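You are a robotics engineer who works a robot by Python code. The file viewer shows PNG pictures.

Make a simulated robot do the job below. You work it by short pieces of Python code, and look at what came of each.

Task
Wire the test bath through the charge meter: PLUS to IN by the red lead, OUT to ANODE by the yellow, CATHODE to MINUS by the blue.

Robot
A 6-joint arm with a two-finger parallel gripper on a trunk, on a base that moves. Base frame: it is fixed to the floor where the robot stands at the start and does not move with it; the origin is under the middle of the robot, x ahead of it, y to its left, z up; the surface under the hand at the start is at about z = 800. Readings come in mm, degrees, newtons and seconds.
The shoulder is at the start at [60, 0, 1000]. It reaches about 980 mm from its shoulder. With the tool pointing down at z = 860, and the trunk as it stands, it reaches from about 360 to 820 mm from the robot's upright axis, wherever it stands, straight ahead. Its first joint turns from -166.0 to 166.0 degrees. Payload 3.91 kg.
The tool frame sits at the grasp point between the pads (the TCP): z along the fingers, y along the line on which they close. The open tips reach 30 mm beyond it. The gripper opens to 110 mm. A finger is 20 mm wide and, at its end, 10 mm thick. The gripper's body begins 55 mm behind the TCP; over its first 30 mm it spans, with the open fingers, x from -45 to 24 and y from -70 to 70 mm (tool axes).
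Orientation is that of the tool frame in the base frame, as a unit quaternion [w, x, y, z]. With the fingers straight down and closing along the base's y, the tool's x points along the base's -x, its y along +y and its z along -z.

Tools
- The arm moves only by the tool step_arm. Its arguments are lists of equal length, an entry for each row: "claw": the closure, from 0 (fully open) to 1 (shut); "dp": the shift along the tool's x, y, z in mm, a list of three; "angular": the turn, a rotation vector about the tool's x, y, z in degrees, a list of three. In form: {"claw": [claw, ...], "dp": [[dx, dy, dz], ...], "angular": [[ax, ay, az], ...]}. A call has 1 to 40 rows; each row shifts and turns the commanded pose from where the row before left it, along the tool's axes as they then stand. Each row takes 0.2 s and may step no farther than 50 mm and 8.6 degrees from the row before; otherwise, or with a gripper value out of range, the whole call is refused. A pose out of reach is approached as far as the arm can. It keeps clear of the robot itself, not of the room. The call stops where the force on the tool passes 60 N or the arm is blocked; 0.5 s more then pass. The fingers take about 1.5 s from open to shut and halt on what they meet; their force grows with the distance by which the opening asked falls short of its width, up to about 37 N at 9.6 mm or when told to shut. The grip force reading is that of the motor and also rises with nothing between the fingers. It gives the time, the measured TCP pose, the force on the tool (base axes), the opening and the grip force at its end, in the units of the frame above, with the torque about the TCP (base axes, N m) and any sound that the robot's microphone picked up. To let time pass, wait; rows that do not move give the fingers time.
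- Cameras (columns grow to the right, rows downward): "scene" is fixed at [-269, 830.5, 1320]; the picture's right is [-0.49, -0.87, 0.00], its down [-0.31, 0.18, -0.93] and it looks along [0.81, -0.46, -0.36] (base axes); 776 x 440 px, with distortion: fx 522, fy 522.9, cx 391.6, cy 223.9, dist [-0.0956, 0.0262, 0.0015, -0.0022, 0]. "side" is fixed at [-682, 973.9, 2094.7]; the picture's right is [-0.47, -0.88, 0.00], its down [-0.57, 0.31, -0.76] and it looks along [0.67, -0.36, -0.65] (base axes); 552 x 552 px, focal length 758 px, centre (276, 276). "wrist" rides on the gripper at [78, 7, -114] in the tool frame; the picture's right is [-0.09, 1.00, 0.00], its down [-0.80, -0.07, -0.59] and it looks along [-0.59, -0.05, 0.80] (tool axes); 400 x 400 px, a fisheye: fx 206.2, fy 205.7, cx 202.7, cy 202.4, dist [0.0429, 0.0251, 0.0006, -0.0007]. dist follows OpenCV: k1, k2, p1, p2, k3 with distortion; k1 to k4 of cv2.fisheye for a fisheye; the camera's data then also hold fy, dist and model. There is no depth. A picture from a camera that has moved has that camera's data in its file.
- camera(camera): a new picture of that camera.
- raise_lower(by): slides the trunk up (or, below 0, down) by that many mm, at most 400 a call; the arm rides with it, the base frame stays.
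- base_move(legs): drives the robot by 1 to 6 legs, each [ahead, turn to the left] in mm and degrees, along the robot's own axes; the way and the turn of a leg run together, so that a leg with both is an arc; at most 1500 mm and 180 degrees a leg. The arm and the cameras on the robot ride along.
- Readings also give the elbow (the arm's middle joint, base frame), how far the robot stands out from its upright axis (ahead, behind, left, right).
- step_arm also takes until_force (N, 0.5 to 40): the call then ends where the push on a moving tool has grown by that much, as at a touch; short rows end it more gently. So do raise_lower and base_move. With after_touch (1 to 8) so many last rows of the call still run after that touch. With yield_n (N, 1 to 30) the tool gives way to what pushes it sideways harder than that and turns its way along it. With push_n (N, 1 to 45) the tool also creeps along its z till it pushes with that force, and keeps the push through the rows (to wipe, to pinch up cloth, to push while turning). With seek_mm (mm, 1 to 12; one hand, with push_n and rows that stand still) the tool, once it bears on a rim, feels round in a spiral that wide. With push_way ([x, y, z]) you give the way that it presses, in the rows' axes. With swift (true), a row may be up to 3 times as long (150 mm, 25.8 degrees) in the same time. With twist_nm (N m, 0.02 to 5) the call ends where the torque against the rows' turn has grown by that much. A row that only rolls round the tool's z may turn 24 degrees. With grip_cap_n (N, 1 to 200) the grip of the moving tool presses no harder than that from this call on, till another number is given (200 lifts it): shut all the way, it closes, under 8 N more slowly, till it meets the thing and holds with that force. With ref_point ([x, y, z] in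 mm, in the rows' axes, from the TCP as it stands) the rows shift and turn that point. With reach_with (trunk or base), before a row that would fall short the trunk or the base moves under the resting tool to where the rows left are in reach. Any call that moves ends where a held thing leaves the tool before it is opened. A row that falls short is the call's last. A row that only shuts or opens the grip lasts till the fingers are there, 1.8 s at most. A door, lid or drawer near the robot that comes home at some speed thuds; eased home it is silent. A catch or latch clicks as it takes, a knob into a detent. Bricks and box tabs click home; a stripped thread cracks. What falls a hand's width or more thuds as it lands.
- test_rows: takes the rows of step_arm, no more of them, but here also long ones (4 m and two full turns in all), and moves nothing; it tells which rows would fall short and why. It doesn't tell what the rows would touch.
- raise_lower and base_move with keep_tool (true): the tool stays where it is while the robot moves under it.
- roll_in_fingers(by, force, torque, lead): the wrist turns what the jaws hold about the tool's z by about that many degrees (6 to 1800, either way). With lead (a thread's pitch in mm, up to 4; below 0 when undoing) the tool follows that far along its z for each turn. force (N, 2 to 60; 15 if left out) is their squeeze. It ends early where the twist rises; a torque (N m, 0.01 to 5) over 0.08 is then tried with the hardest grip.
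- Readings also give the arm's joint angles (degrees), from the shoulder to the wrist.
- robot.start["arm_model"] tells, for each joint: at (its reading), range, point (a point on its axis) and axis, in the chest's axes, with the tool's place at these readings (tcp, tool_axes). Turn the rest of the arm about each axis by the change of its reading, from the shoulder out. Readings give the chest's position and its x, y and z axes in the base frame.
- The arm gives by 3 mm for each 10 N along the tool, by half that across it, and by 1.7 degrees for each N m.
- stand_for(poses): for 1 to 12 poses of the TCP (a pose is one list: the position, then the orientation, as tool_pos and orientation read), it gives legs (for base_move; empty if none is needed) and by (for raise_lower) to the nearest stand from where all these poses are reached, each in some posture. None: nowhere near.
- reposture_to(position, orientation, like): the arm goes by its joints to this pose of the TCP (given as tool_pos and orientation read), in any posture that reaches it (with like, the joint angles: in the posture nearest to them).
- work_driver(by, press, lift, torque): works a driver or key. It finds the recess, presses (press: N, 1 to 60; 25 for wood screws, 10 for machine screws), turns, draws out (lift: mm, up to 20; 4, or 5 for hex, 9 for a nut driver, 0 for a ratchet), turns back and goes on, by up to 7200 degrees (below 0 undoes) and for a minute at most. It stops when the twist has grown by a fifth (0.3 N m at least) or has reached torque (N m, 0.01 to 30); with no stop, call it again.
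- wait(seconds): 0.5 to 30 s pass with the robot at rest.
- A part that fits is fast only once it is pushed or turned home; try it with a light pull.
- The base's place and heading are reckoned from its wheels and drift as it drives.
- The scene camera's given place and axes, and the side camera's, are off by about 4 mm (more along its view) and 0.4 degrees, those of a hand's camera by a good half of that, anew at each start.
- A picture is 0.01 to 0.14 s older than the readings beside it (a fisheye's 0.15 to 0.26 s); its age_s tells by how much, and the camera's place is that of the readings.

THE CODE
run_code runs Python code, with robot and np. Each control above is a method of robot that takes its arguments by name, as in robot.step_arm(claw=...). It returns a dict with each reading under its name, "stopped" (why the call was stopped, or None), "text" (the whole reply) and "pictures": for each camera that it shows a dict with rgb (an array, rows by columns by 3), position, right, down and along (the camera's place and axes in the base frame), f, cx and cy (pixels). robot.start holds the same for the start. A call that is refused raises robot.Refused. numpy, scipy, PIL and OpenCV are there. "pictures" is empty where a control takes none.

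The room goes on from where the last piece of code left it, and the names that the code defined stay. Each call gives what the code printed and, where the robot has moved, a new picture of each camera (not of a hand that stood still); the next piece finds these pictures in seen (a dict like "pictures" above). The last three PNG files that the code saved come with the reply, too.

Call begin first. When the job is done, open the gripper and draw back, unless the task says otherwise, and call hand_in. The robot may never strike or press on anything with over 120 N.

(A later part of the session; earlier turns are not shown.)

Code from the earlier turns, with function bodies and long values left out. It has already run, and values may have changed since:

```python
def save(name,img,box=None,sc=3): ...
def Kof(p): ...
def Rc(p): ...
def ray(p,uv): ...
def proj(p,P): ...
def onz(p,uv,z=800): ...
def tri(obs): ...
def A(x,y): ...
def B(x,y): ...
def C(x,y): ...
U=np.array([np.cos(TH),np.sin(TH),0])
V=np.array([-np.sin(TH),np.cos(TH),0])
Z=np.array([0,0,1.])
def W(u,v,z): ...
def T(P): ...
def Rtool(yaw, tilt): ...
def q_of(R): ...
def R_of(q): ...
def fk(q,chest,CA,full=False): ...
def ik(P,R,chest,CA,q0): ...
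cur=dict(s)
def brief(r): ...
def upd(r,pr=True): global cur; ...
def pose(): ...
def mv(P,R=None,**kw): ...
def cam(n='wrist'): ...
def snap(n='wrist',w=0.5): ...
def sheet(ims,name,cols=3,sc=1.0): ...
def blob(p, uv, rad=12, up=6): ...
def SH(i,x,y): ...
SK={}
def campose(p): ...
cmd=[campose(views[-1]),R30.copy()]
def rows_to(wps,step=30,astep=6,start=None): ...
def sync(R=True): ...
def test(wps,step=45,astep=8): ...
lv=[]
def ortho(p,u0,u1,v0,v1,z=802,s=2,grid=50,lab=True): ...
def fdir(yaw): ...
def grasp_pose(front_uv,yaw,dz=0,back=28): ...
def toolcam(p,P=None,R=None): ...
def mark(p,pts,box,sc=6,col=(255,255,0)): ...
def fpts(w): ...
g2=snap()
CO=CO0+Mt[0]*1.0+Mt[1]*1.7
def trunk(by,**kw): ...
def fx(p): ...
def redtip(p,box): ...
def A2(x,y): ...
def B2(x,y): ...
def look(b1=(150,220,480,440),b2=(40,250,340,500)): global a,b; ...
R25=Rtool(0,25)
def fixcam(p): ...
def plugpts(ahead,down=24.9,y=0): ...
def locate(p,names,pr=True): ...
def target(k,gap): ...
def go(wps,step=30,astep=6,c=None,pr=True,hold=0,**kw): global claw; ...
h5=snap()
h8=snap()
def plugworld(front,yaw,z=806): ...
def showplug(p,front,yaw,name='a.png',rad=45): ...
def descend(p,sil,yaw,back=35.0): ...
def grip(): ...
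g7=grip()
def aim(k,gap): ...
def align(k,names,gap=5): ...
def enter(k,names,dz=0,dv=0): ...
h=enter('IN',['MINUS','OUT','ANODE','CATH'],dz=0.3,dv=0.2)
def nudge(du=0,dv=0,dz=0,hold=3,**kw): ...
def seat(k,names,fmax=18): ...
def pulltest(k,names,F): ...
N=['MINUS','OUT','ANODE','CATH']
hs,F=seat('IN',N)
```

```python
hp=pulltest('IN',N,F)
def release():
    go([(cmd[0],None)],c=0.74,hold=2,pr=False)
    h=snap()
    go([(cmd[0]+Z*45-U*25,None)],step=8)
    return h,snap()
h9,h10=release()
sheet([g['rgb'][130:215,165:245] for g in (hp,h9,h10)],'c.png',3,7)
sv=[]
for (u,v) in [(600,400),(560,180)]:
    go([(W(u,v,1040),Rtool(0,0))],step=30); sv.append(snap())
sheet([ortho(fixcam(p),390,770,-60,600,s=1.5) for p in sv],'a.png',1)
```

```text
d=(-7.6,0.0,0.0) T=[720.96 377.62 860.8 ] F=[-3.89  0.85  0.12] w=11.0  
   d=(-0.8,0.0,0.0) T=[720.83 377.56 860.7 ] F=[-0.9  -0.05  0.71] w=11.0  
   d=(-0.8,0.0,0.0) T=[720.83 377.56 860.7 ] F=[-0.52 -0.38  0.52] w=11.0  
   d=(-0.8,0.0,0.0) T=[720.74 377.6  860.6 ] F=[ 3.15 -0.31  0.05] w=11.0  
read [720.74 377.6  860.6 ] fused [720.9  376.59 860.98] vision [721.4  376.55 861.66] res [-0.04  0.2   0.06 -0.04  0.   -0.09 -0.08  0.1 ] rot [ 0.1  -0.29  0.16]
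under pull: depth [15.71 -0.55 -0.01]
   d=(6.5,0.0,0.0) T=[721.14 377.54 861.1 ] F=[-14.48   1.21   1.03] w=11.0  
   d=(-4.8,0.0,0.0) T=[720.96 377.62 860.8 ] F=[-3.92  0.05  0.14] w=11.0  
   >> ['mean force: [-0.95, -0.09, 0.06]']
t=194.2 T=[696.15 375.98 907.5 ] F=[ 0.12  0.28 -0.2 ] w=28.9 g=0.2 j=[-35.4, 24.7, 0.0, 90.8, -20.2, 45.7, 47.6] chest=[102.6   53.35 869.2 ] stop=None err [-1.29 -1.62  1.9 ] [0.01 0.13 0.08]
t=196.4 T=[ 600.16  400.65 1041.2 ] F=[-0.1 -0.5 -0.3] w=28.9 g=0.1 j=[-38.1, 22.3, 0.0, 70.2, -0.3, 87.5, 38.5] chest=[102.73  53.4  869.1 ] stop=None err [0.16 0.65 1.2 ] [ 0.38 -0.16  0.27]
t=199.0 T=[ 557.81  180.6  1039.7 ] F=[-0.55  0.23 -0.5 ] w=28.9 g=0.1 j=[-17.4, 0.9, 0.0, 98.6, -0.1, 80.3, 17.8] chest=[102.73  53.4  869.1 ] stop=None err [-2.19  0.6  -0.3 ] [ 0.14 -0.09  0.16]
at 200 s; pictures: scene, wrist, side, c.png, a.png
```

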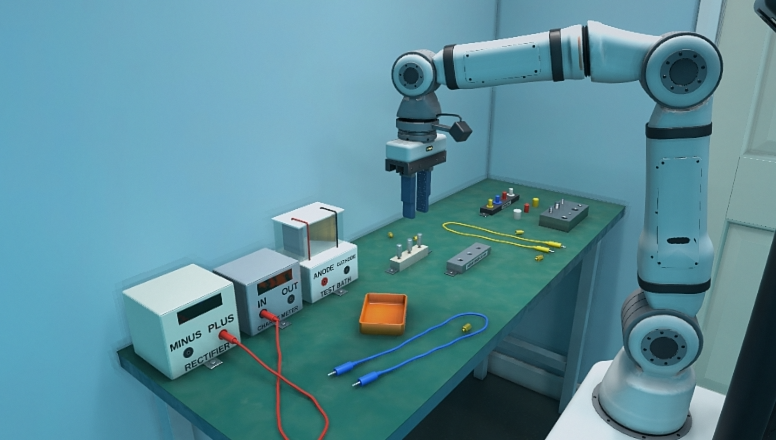

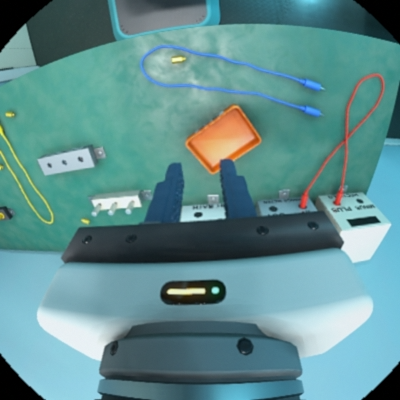

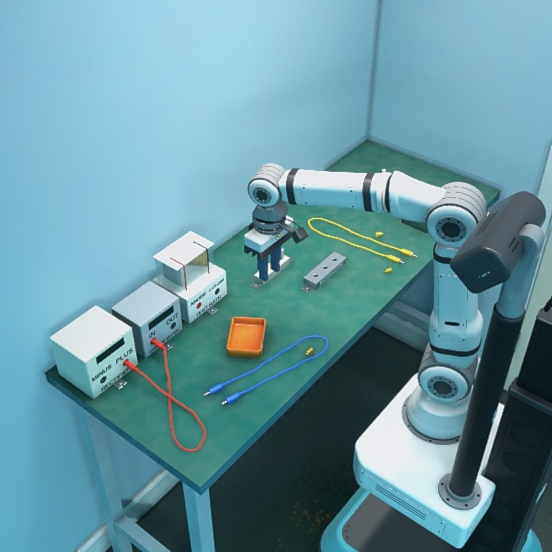

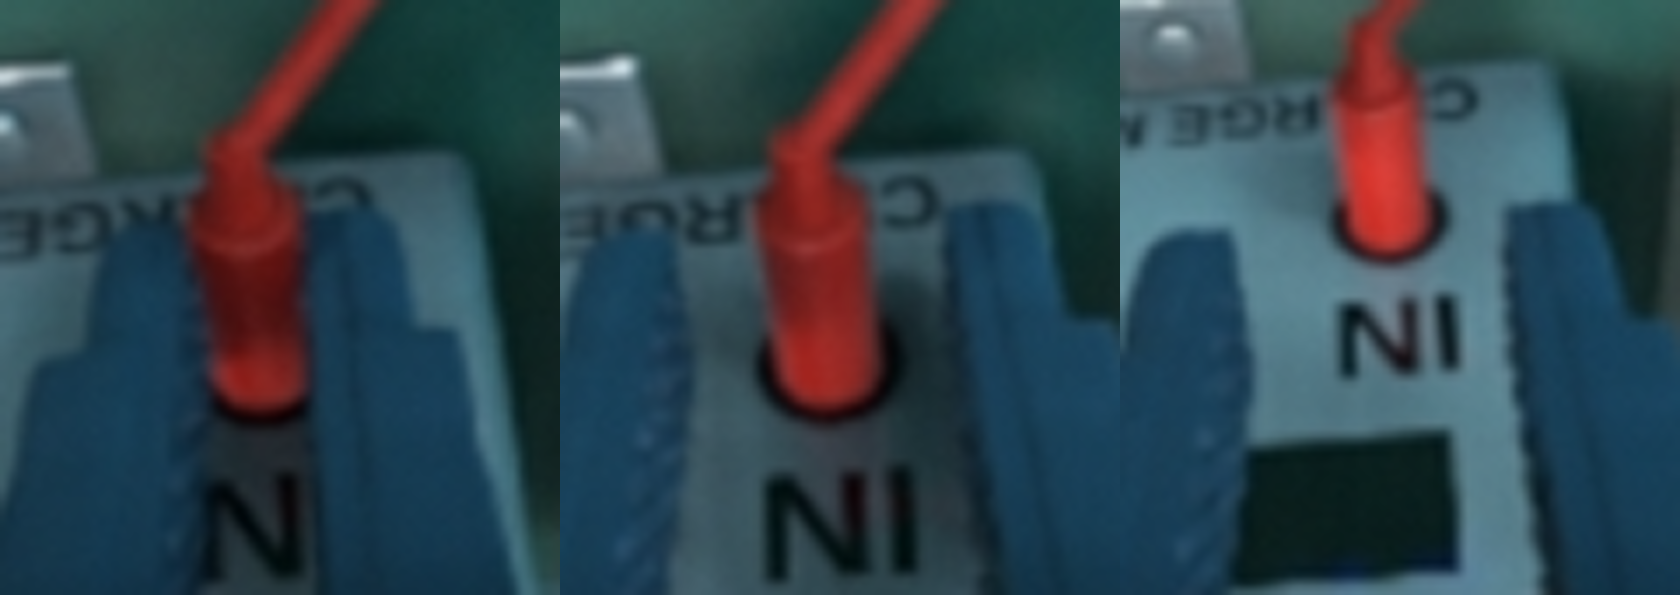

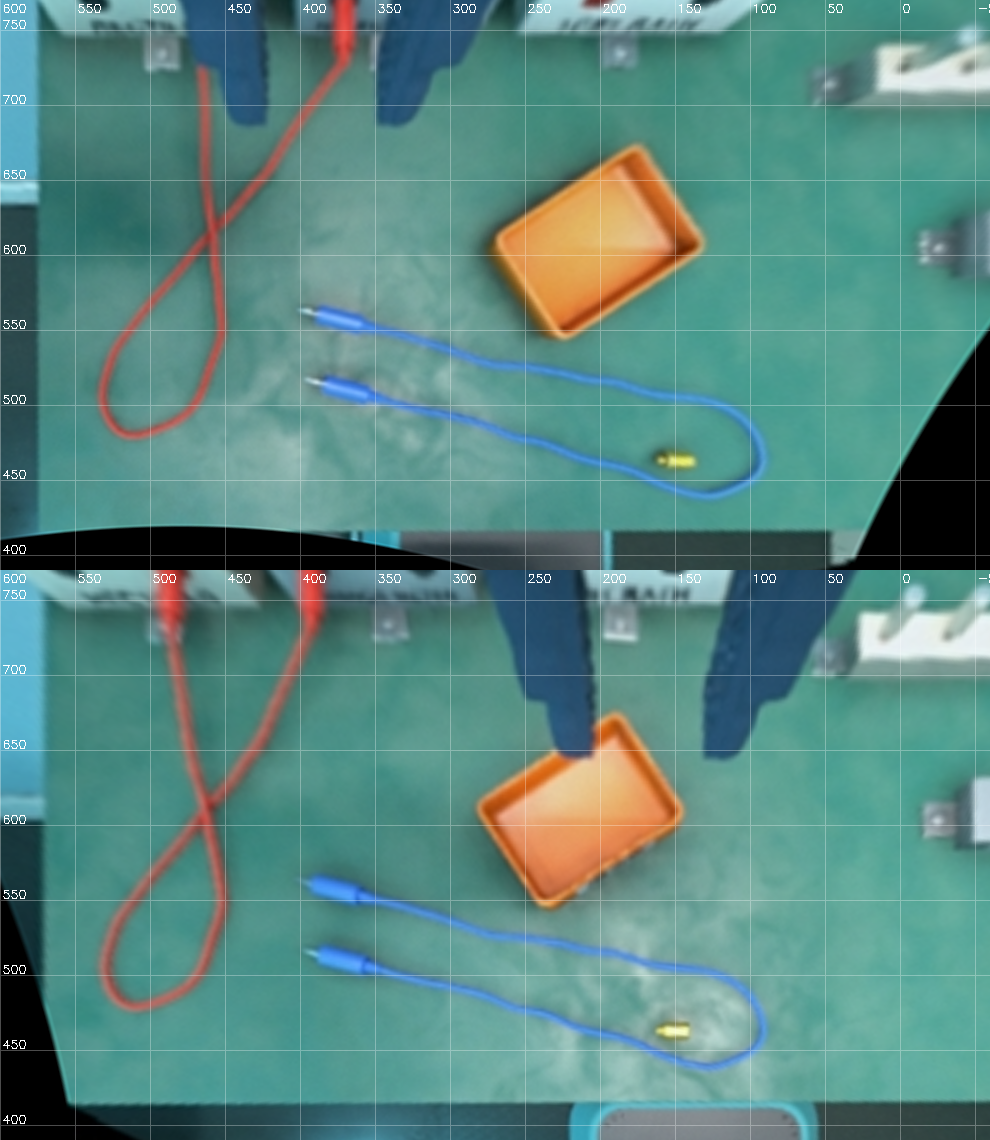

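```python
go([(W(600,-100,1020),Rtool(0,5)),(W(640,-300,950),Rtool(0,10))],step=35)
y0=snap()
go([(W(520,-290,950),Rtool(0,0))],step=35)
y1=snap()
sheet([ortho(fixcam(p),530,630,-380,-280,z=805,s=5,grid=10) for p in (lv[0],lv[1],y0)],'a.png',3)
sheet([ortho(fixcam(p),400,800,-400,-150,z=804,s=2.5,grid=50) for p in (y0,y1)],'b.png',2)
```

```text
t=203.2 T=[ 638.36 -301.71  951.2 ] F=[-0.74  0.31  0.7 ] w=28.9 g=0.0 j=[39.2, 24.4, 0.0, 81.5, 6.7, 66.5, -41.2] chest=[102.42  53.43 869.2 ] stop=None err [-1.64 -1.71  1.2 ] [-0.07  0.03  0.07]
t=205.1 T=[ 516.34 -290.76  951.8 ] F=[ 0.97 -0.52  0.7 ] w=28.9 g=0.1 j=[44.7, 14.0, 0.0, 96.1, 0.2, 69.7, -44.4] chest=[102.69  53.31 869.2 ] stop=None err [-3.66 -0.76  1.8 ] [ 0.07 -0.34  0.04]
at 206 s; pictures: scene, wrist, side, a.png, b.png
```

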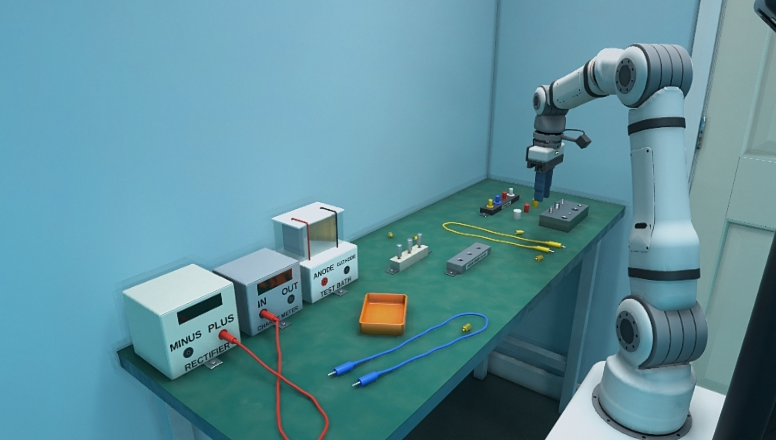

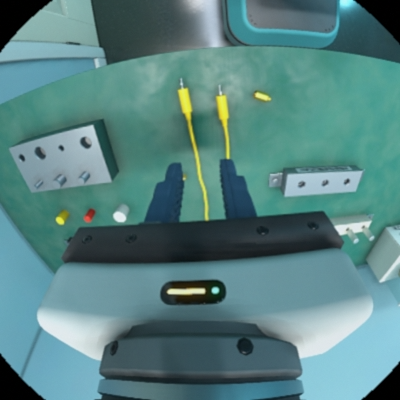

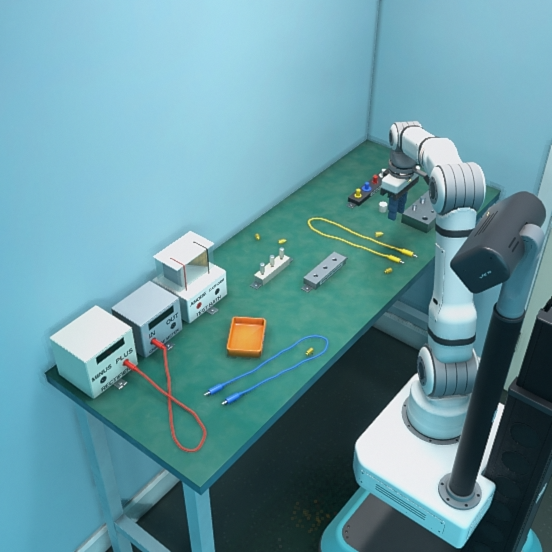

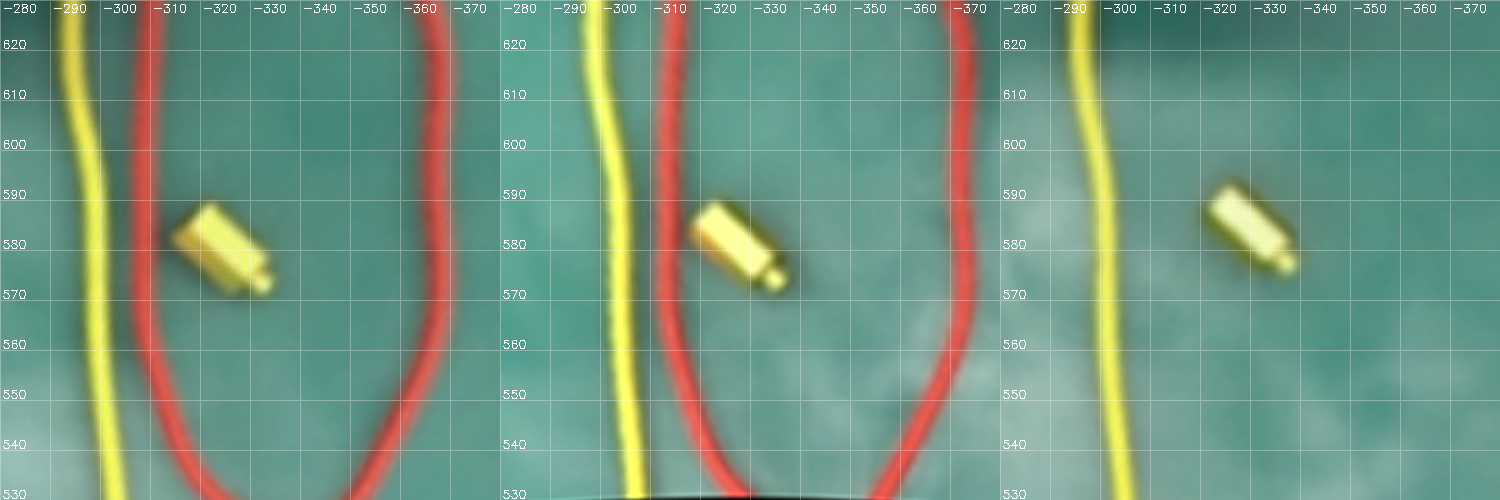

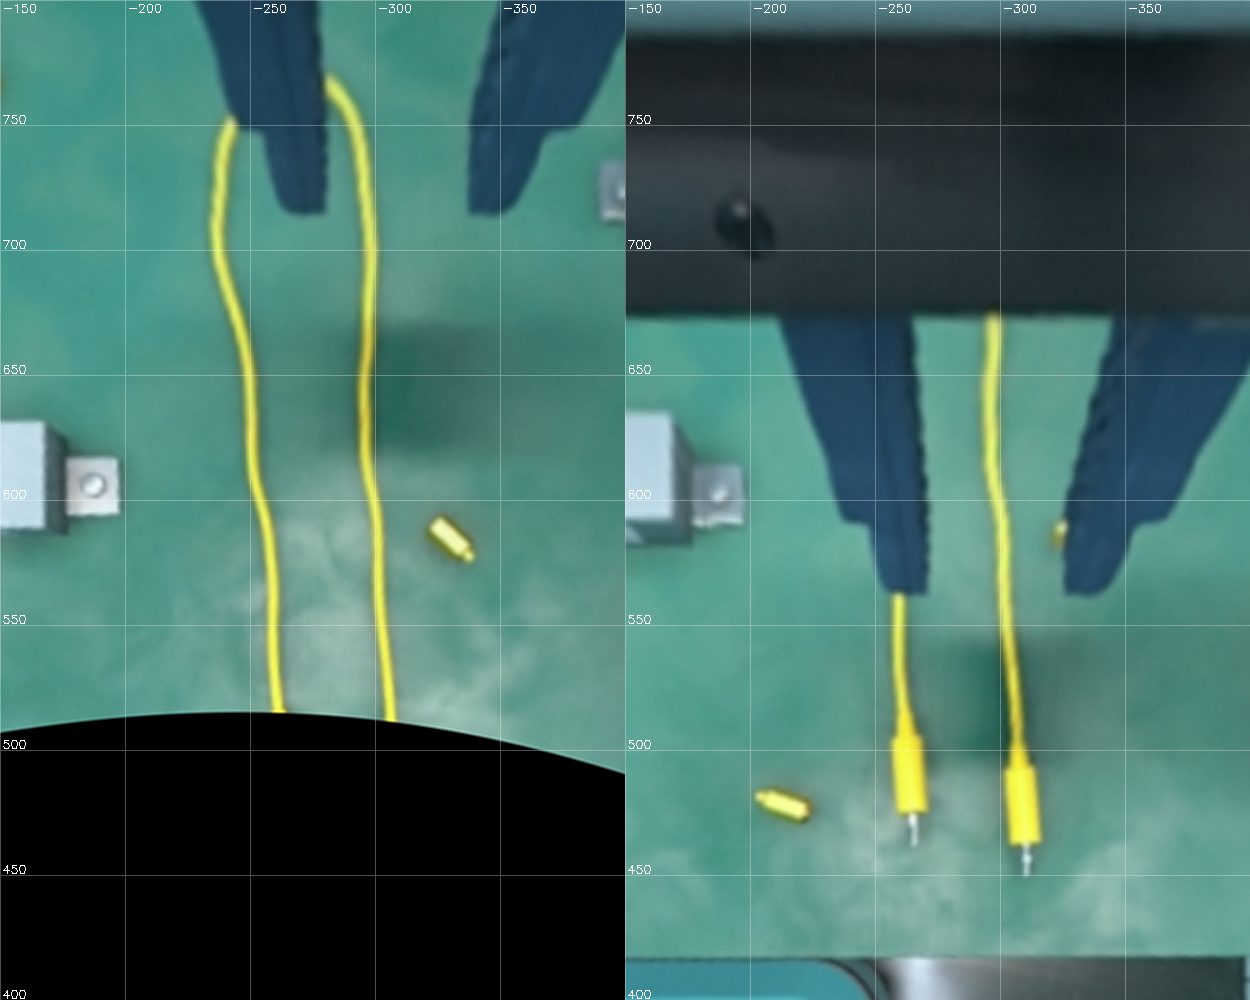

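```python
P,R=grasp_pose((463,-310),-175.2,35,back=29)
wps=[(W(510,-300,950),Rtool(-90,0)),(W(500,-305,930),Rtool(-175.2,10)),(P,R)]
test(wps)
go(wps,astep=8,c=0.73,hold=1)
y2=snap(); showplug(y2,(463,-310),-175.2)
```

```text
every row is in reach
t=211.4 T=[ 490.97 -307.26  868.5 ] F=[ 0.29 -0.34  0.  ] w=28.9 g=0.1 j=[40.8, 26.0, 0.0, 95.1, -18.0, 77.8, 141.8] chest=[102.66  53.22 869.1 ] stop=None err [-0.93  0.31  1.4 ] [-0.02 -0.24  0.19]
at 212 s; pictures: scene, wrist, side, a.png
```

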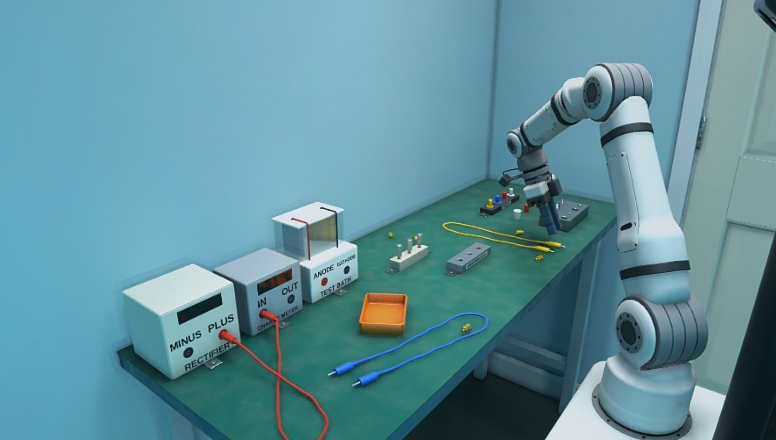

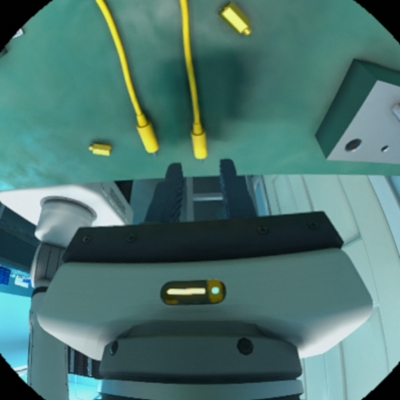

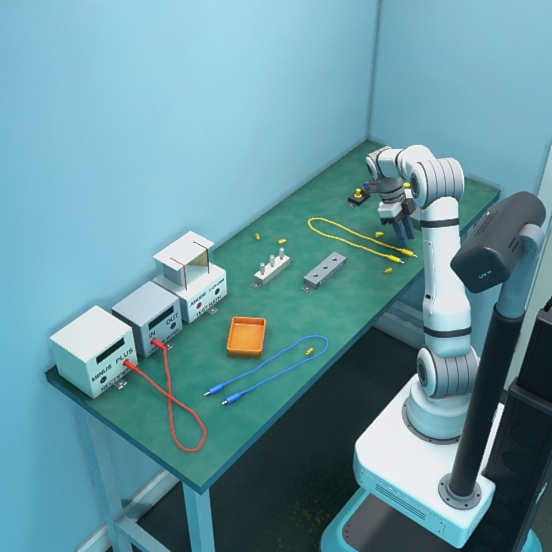

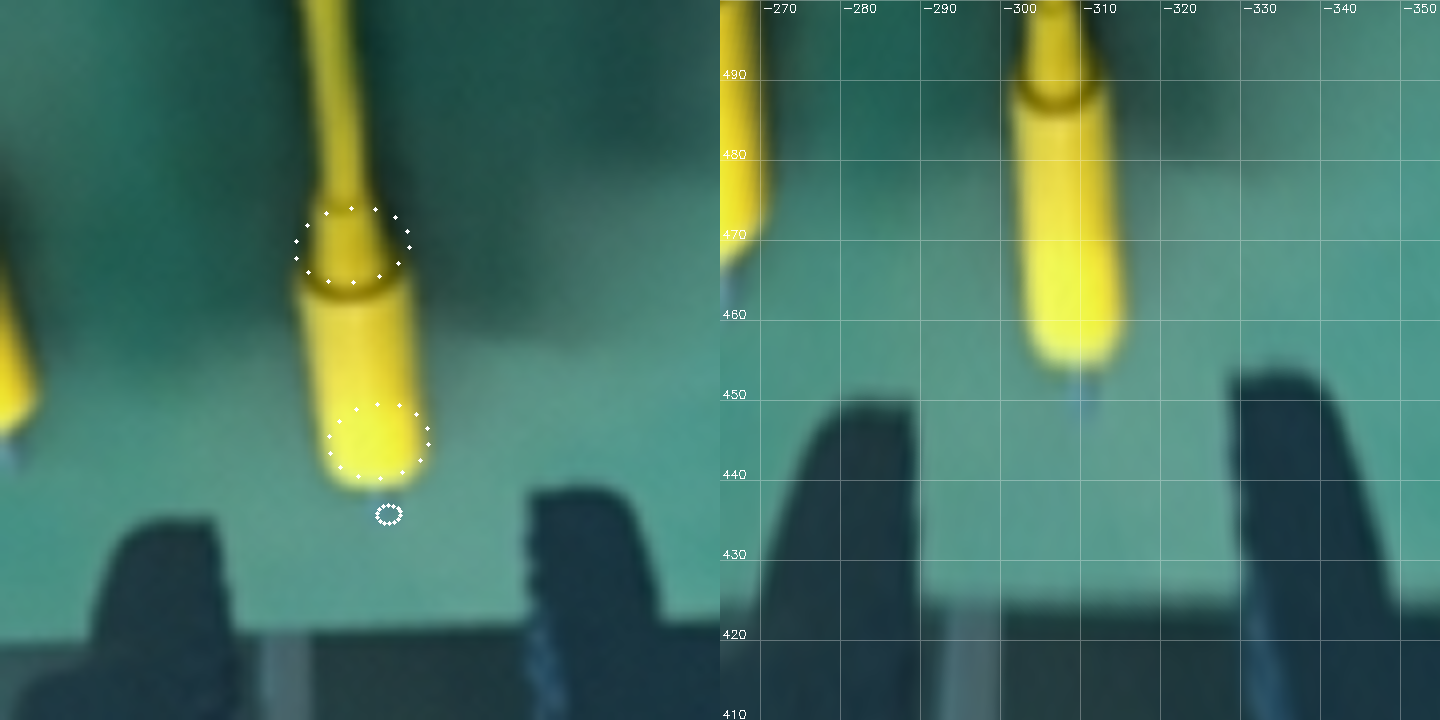

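```python
g8=descend(y2,(454.3,-309.6),-176)
sheet([g['rgb'][120:230,160:250] for g in(g2,g8)],'a.png',2,7)
```

```text
t=213.3 T=[ 487.95 -307.72  839.5 ] F=[ 0.53 -0.55  0.  ] w=28.9 g=0.0 j=[41.0, 27.6, 0.0, 97.3, -18.2, 74.1, 143.2] chest=[102.66  53.22 869.2 ] stop=None err [-1.26 -0.56  1.5 ] [-0.07 -0.07 -0.12]
t=215.4 T=[ 487.77 -307.64  831.6 ] F=[-0.48 -0.88  0.8 ] w=28.8 g=0.0 j=[41.0, 28.1, 0.0, 97.9, -18.3, 73.1, 143.6] chest=[102.56  53.26 869.1 ] stop=stopped in row 8: the force on the tool changed by as much as was asked; the commanded pose now lies on the row's line, as far along as the tool got err [-1.45 -0.48  4.6 ] [-0.07 -0.07 -0.12]
   (synced)
t=215.9 T=[ 487.77 -307.64  831.7 ] F=[-0.38 -0.38 -0.4 ] w=28.8 g=0.0 j=[41.0, 28.1, 0.0, 97.9, -18.3, 73.1, 143.6] chest=[102.56  53.26 869.2 ] stop=None
at 216 s; pictures: scene, wrist, side, a.png
```

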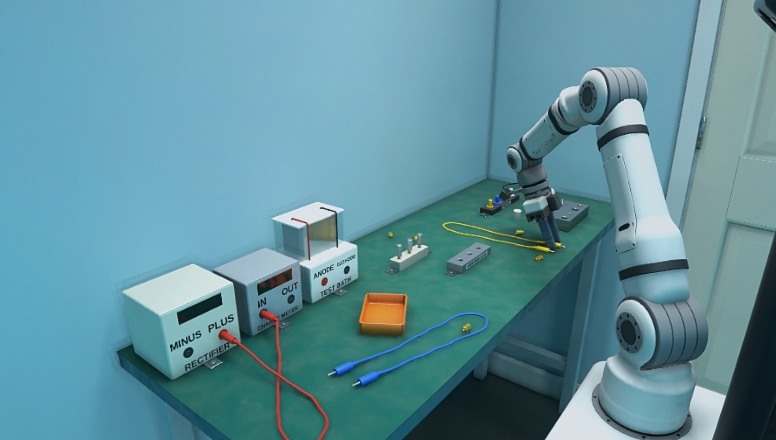

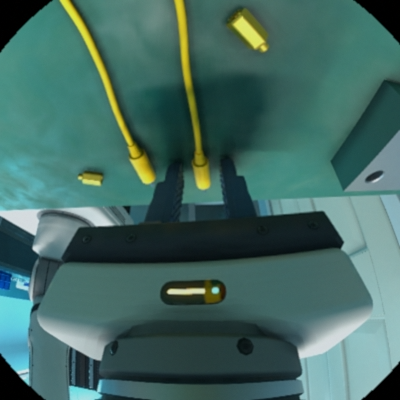

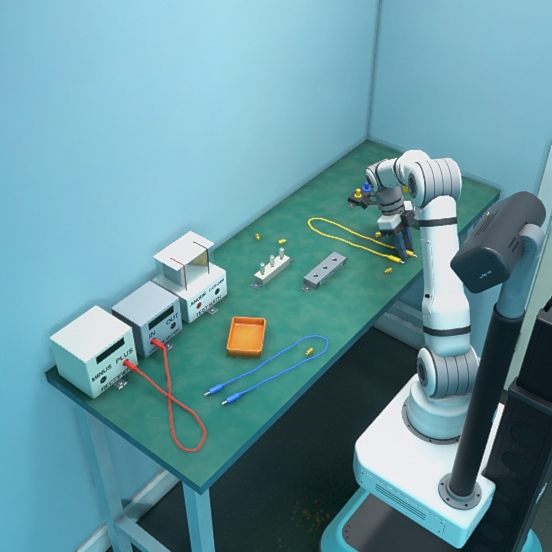

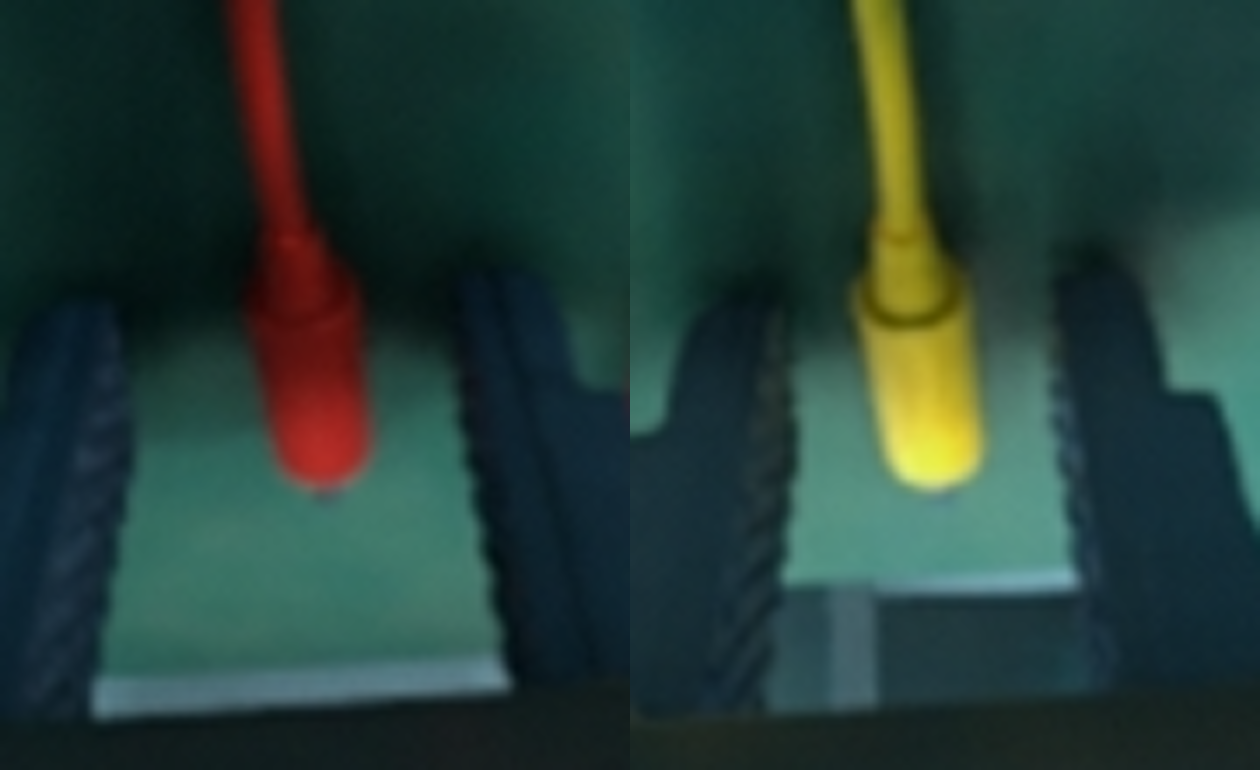

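```python
g9=grip()
go([(cmd[0]+Z*35+U*6+V*2,None)],step=10)
CA=np.c_[U,V,Z]
plan=[(W(550,-297,925),Rtool(-176,28),869),(W(640,-295,1015),Rtool(-165,28),960),(W(700,-300,1070),Rtool(-130,30),1015),(W(745,-305,1110),Rtool(-95,35),1015),(W(740,-270,1180),Rtool(-50,38),1085),(W(660,-255,1280),Rtool(-10,42),1085),(W(570,-260,1390),Rtool(0,45),1170),(W(550,-262,1500),Rtool(0,45),1170)]
q=cur['joint angles']
for P,R,bz in plan:
    q,e=ik(P,R,W(102.6,53.3,bz),CA,q); print(T(P),q,round(e,1),'cam',T(P+R@CO))
```

```text
t=217.8 T=[ 488.52 -307.42  831.9 ] F=[-0.26 -0.11 -0.3 ] w=10.8 g=36.7 j=[41.0, 28.1, 0.0, 97.9, -18.3, 73.2, 143.5] chest=[102.56  53.26 869.2 ] stop=None err [ 0.75  0.23 -0.4 ] [-0.2   0.01 -0.09]
   >> ['mean force: [0.16, 0.05, 0.02]']
t=219.6 T=[ 493.12 -305.02  865.2 ] F=[ 0.66  0.26 -0.2 ] w=10.8 g=37.0 j=[40.5, 26.1, 0.0, 95.0, -17.7, 77.8, 142.4] chest=[102.56  53.26 869.1 ] stop=None err [-0.65  0.62 -2.1 ] [-0.07 -0.07 -0.12]
[ 550. -297.  925.] [ 35.39  29.96   0.    80.01 -17.36  92.27 143.36] 0.0 cam [ 671.84 -296.38  990.61]
[ 640. -295. 1015.] [ 29.54  40.12   0.    62.77 -19.41  97.43 136.42] 0.0 cam [ 759.48 -271.14 1080.61]
[ 700. -300. 1070.] [ 24.48  41.53   0.    60.79 -28.86  86.91 109.5 ] 0.0 cam [ 785.61 -210.23 1131.33]
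[ 745. -305. 1110.] [ 22.13  36.77   0.    64.48 -35.44  71.02  82.42] 0.0 cam [ 764.06 -177.5  1160.3 ]
[ 740. -270. 1180.] [ 24.53  22.38   0.    88.91 -26.46  36.49  42.38] 0.0 cam [ 661.74 -164.49 1223.5 ]
[ 660. -255. 1280.] [ 38.12   7.76   0.    94.87  27.87  42.41 -42.99] 0.0 cam [ 529.55 -224.   1314.25]
[ 570. -260. 1390.] [ 50.03   0.1    0.   101.15  41.84  54.3  -67.73] 0.0 cam [ 434.54 -252.12 1417.2 ]
[ 550. -262. 1500.] [ 52.42  -0.63   0.    84.92  36.88  68.98 -57.64] 0.0 cam [ 414.54 -254.12 1527.2 ]
at 220 s; pictures: scene, wrist, side
```

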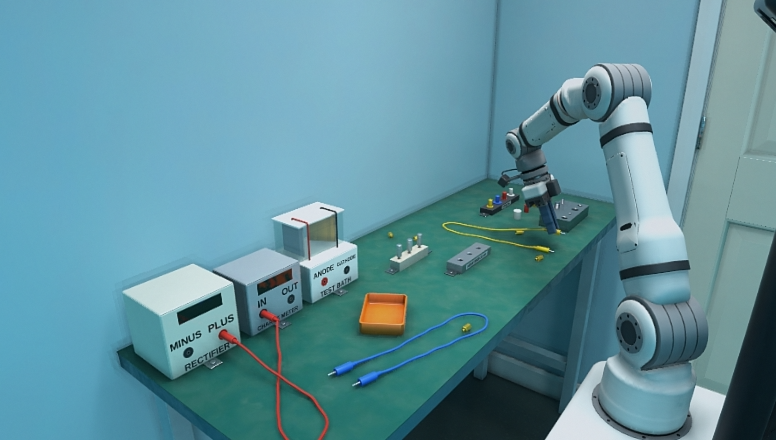

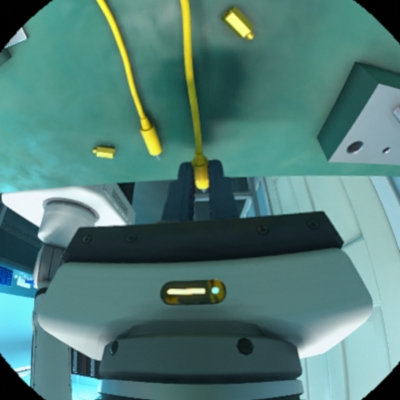

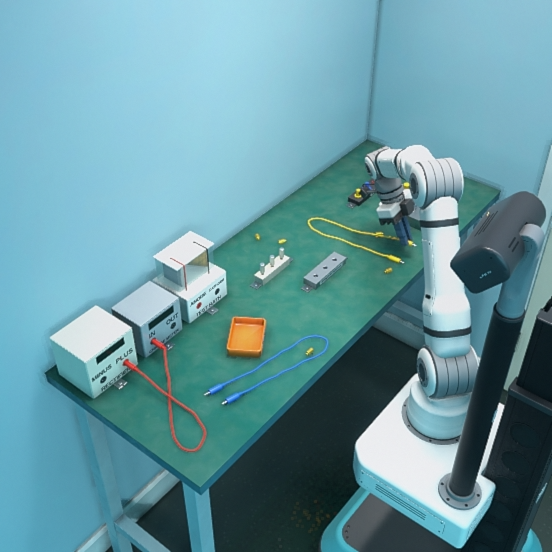

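```python
trunk(145,keep_tool=True)
wps=[(W(505,-297,895),Rtool(-176,27)),(W(545,-288,945),Rtool(-176,28)),(W(630,-288,1025),Rtool(-165,28)),(W(700,-298,1080),Rtool(-130,30)),(W(745,-303,1120),Rtool(-95,35))]
test(wps)
go(wps,step=14,astep=5,hold=2)
look((370,60,650,300),(240,60,480,300))
```

```text
t=222.6 T=[ 493.15 -305.47  866.1 ] F=[-0.88  0.48  0.1 ] w=10.8 g=36.9 j=[40.5, 37.9, 0.0, 101.2, -19.9, 60.8, 148.5] chest=[ 102.43   53.97 1014.3 ] stop=None err [-0.62  0.17 -1.2 ]
every row is in reach
t=229.6 T=[ 746.31 -303.32 1120.8 ] F=[-0.29  0.34 -0.7 ] w=10.8 g=37.3 j=[22.4, 36.6, 0.0, 63.1, -35.2, 72.4, 81.6] chest=[ 102.56   54.02 1014.2 ] stop=None err [ 1.31 -0.32  0.8 ] [0.06 0.   0.06]
   >> ['mean force: [0.32, -0.23, -0.18]']
at 230 s; pictures: scene, wrist, side, a.png, b.png
```

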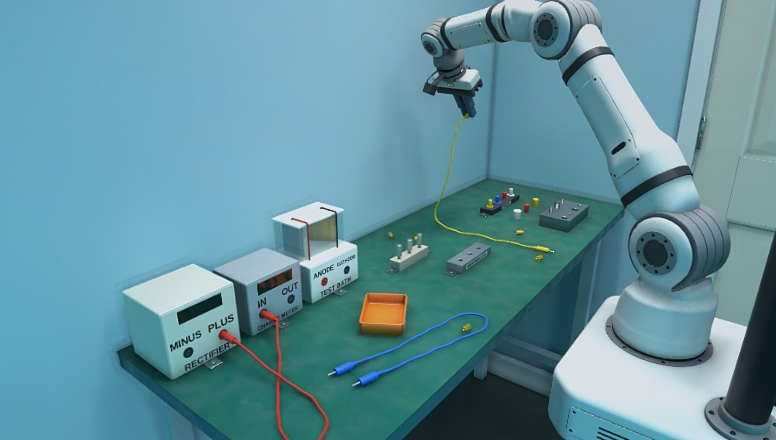

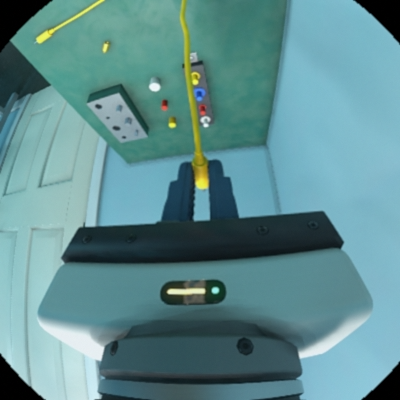

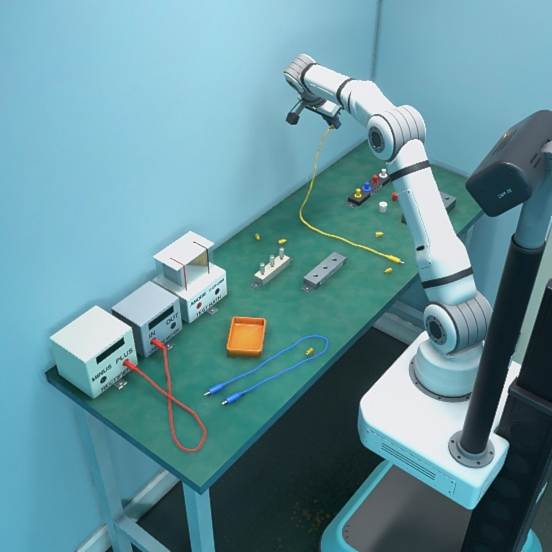

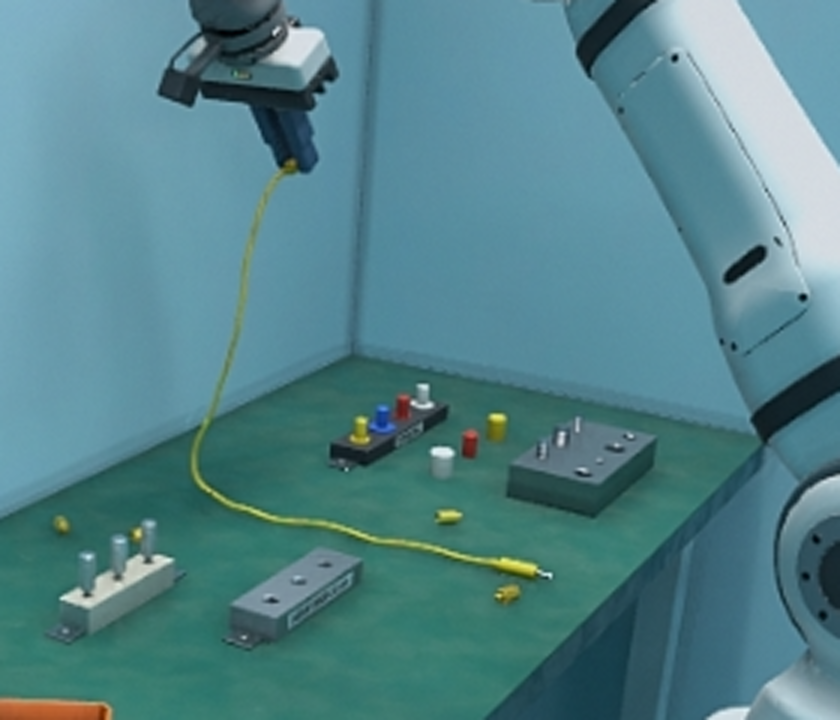

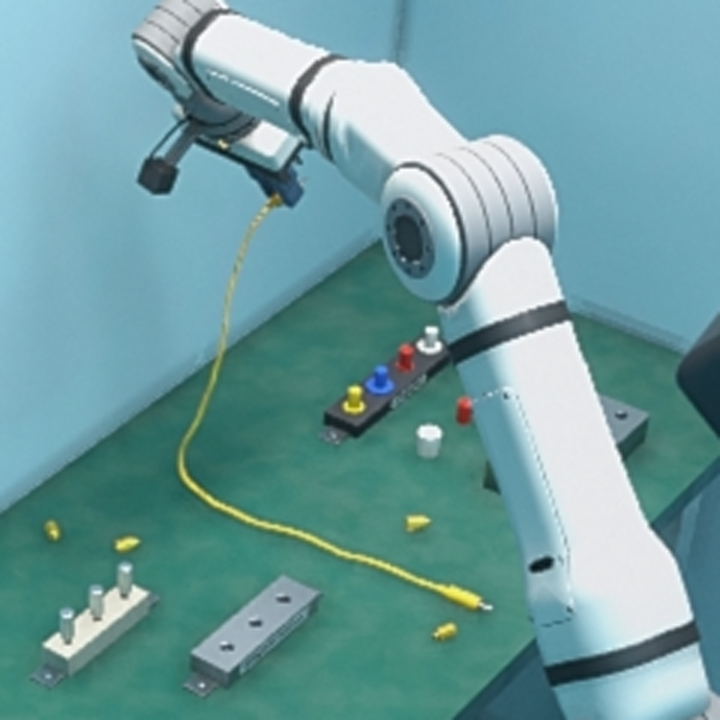

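```python
go([(W(730,-280,1190),Rtool(-50,38)),(W(680,-265,1260),Rtool(-15,42))],step=14,astep=5)
trunk(155,keep_tool=True)
wps=[(W(630,-262,1330),Rtool(0,45)),(W(585,-262,1400),None),(W(575,-262,1450),None)]
go(wps,step=10)
go([(W(575,-262,1550),None)],step=12)
upd(robot.wait(seconds=3))
look((370,60,650,300),(240,60,480,300))
```

```text
t=235.2 T=[ 679.83 -265.43 1260.4 ] F=[ 1.04  0.65 -0.7 ] w=10.8 g=37.3 j=[36.8, 10.0, 0.0, 84.0, 19.6, 47.9, -29.7] chest=[ 102.61   53.89 1014.2 ] stop=None err [-0.17 -0.43  0.4 ] [-0.36  0.02  0.03]
t=238.2 T=[ 680.51 -265.61 1260.  ] F=[-0.34  0.47  0.9 ] w=10.8 g=37.5 j=[36.8, 13.8, 0.0, 103.4, 33.2, 26.6, -46.4] chest=[ 102.39   53.11 1168.9 ] stop=None err [ 0.51 -0.61  0.  ]
t=243.4 T=[ 577.64 -262.03 1451.3 ] F=[-0.56 -0.3  -0.3 ] w=10.8 g=37.4 j=[49.9, 0.9, 0.0, 90.4, 37.4, 61.6, -59.5] chest=[ 102.12   53.23 1168.9 ] stop=None err [ 2.64 -0.03  1.3 ] [0.1  0.27 0.27]
t=245.6 T=[ 575.22 -261.33 1552.5 ] F=[-0.59  0.14  0.  ] w=10.8 g=37.0 j=[50.0, 4.1, 0.0, 70.8, 33.6, 75.2, -49.3] chest=[ 102.39   53.11 1168.9 ] stop=None err [0.22 0.67 2.5 ] [0.18 0.39 0.23]
t=248.6 T=[ 575.07 -261.16 1552.1 ] F=[ 0.95 -0.84  0.2 ] w=10.8 g=37.5 j=[50.0, 4.1, 0.0, 70.9, 33.7, 75.1, -49.4] chest=[ 102.3    53.15 1168.9 ] stop=None
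at 249 s; pictures: scene, wrist, side, a.png, b.png
```

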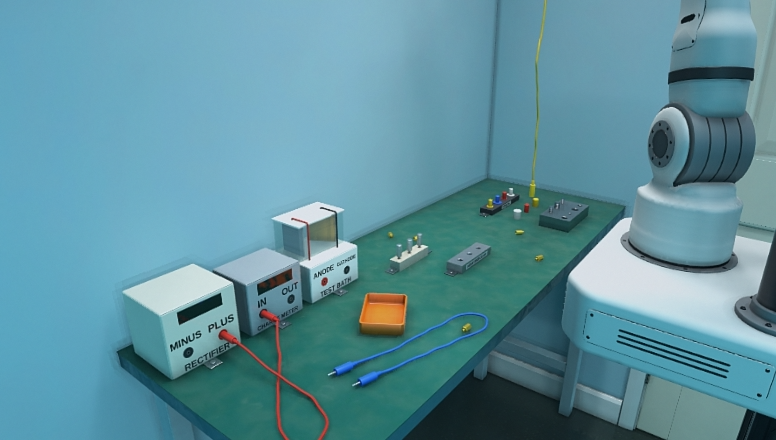

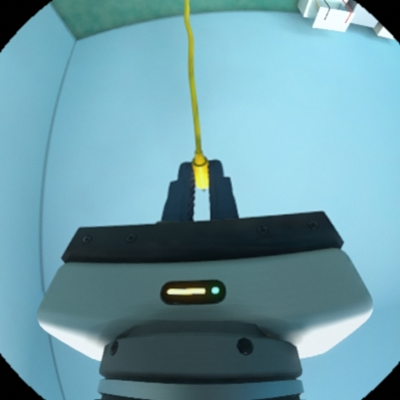

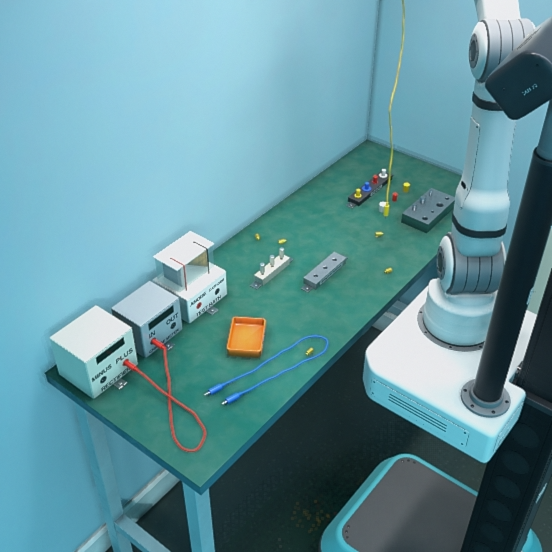

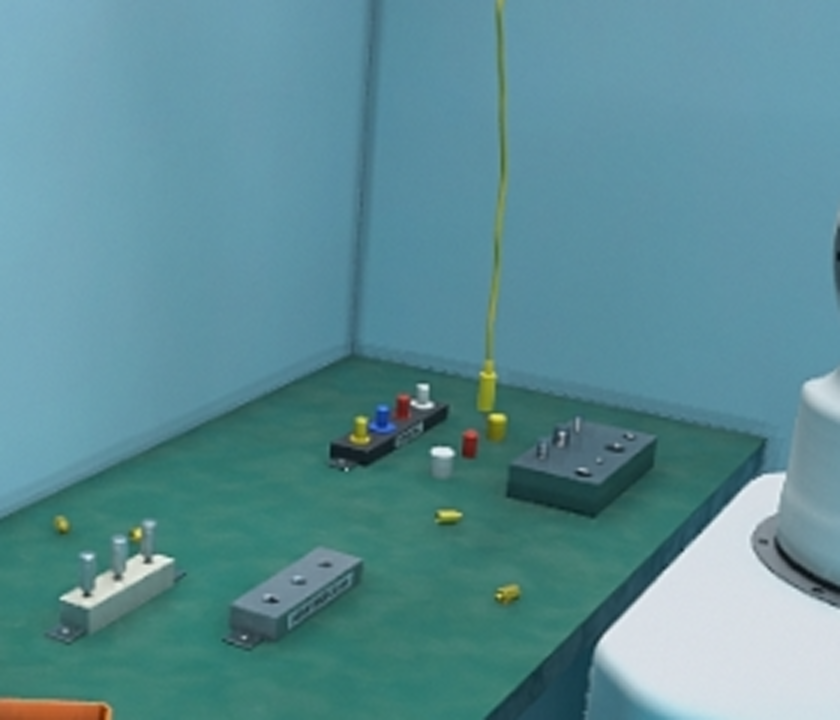

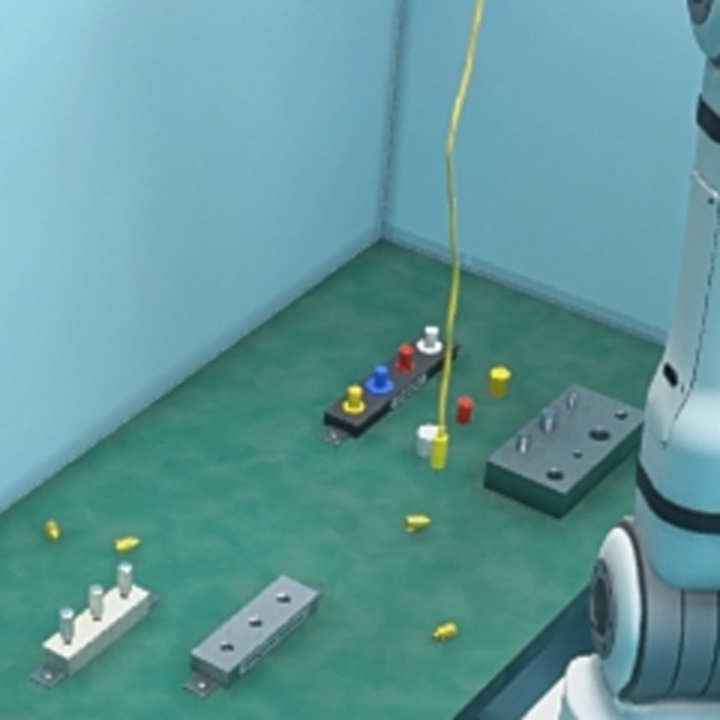

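```python
go([(W(620,-120,1550),None),(W(690,50,1530),Rtool(0,42)),(W(722,95,1480),Rtool(0,40))],step=15)
trunk(-130,keep_tool=True)
upd(robot.wait(seconds=8))
plan=[(W(680,65,1425),Rtool(0,40),1040),(W(635,30,1385),Rtool(0,40),1040),(W(575,-15,1305),Rtool(0,38),1040),(W(530,-20,1240),Rtool(0,35),870),(W(520,40,1180),Rtool(0,32),870),(W(580,110,1100),Rtool(0,30),870),(W(640,190,1020),Rtool(0,25),870)]
q=cur['joint angles']
for P,R,bz in plan:
    q,e=ik(P,R,W(102.6,53.3,bz),CA,q); print(T(P),q,round(e,1))
look((280,180,560,380),(170,200,400,420))
```

```text
t=254.7 T=[ 723.54   95.26 1482.1 ] F=[-0.84  0.57 -0.2 ] w=10.8 g=37.3 j=[-5.2, 4.1, 0.0, 80.4, -4.5, 55.5, 6.9] chest=[ 102.21   53.19 1168.9 ] stop=None err [1.54 0.26 2.1 ] [ 0.09 -0.33 -0.01]
t=257.4 T=[ 723.31   93.95 1482.  ] F=[-0.09 -0.72  0.3 ] w=10.8 g=37.4 j=[-5.2, 13.6, 0.0, 45.9, -3.8, 80.4, 4.9] chest=[ 103.67   53.55 1039.5 ] stop=None err [ 1.31 -1.05  2.  ]
t=265.4 T=[ 723.05   93.84 1481.7 ] F=[-0.62  0.59  0.1 ] w=10.8 g=36.9 j=[-5.2, 13.6, 0.0, 46.1, -3.8, 80.3, 4.9] chest=[ 103.44   53.54 1039.5 ] stop=None
[ 680.   65. 1425.] [-1.75  0.65  0.   72.68 -1.23 66.69  1.83] 0.0
[ 635.   30. 1385.] [ 3.9  -7.76  0.   87.92  2.88 59.94 -4.43] 0.0
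[ 575.  -15. 1305.] [ 13.41 -16.33   0.   107.24  10.38  52.32 -17.02] 0.0
[ 530.  -20. 1240.] [ 16.33 -17.21   0.    90.18   9.68  73.36 -16.28] 0.0
[ 520.   40. 1180.] [  3.04 -21.25   0.   101.93   1.74  67.37  -3.24] 0.0
[ 580.  110. 1100.] [-10.21 -12.79   0.   107.25  -6.14  56.1   12.31] 0.0
[ 640.  190. 1020.] [-19.28   1.41   0.   104.23 -10.35  51.07  24.14] 0.0
at 265 s; pictures: scene, wrist, side, a.png, b.png
```

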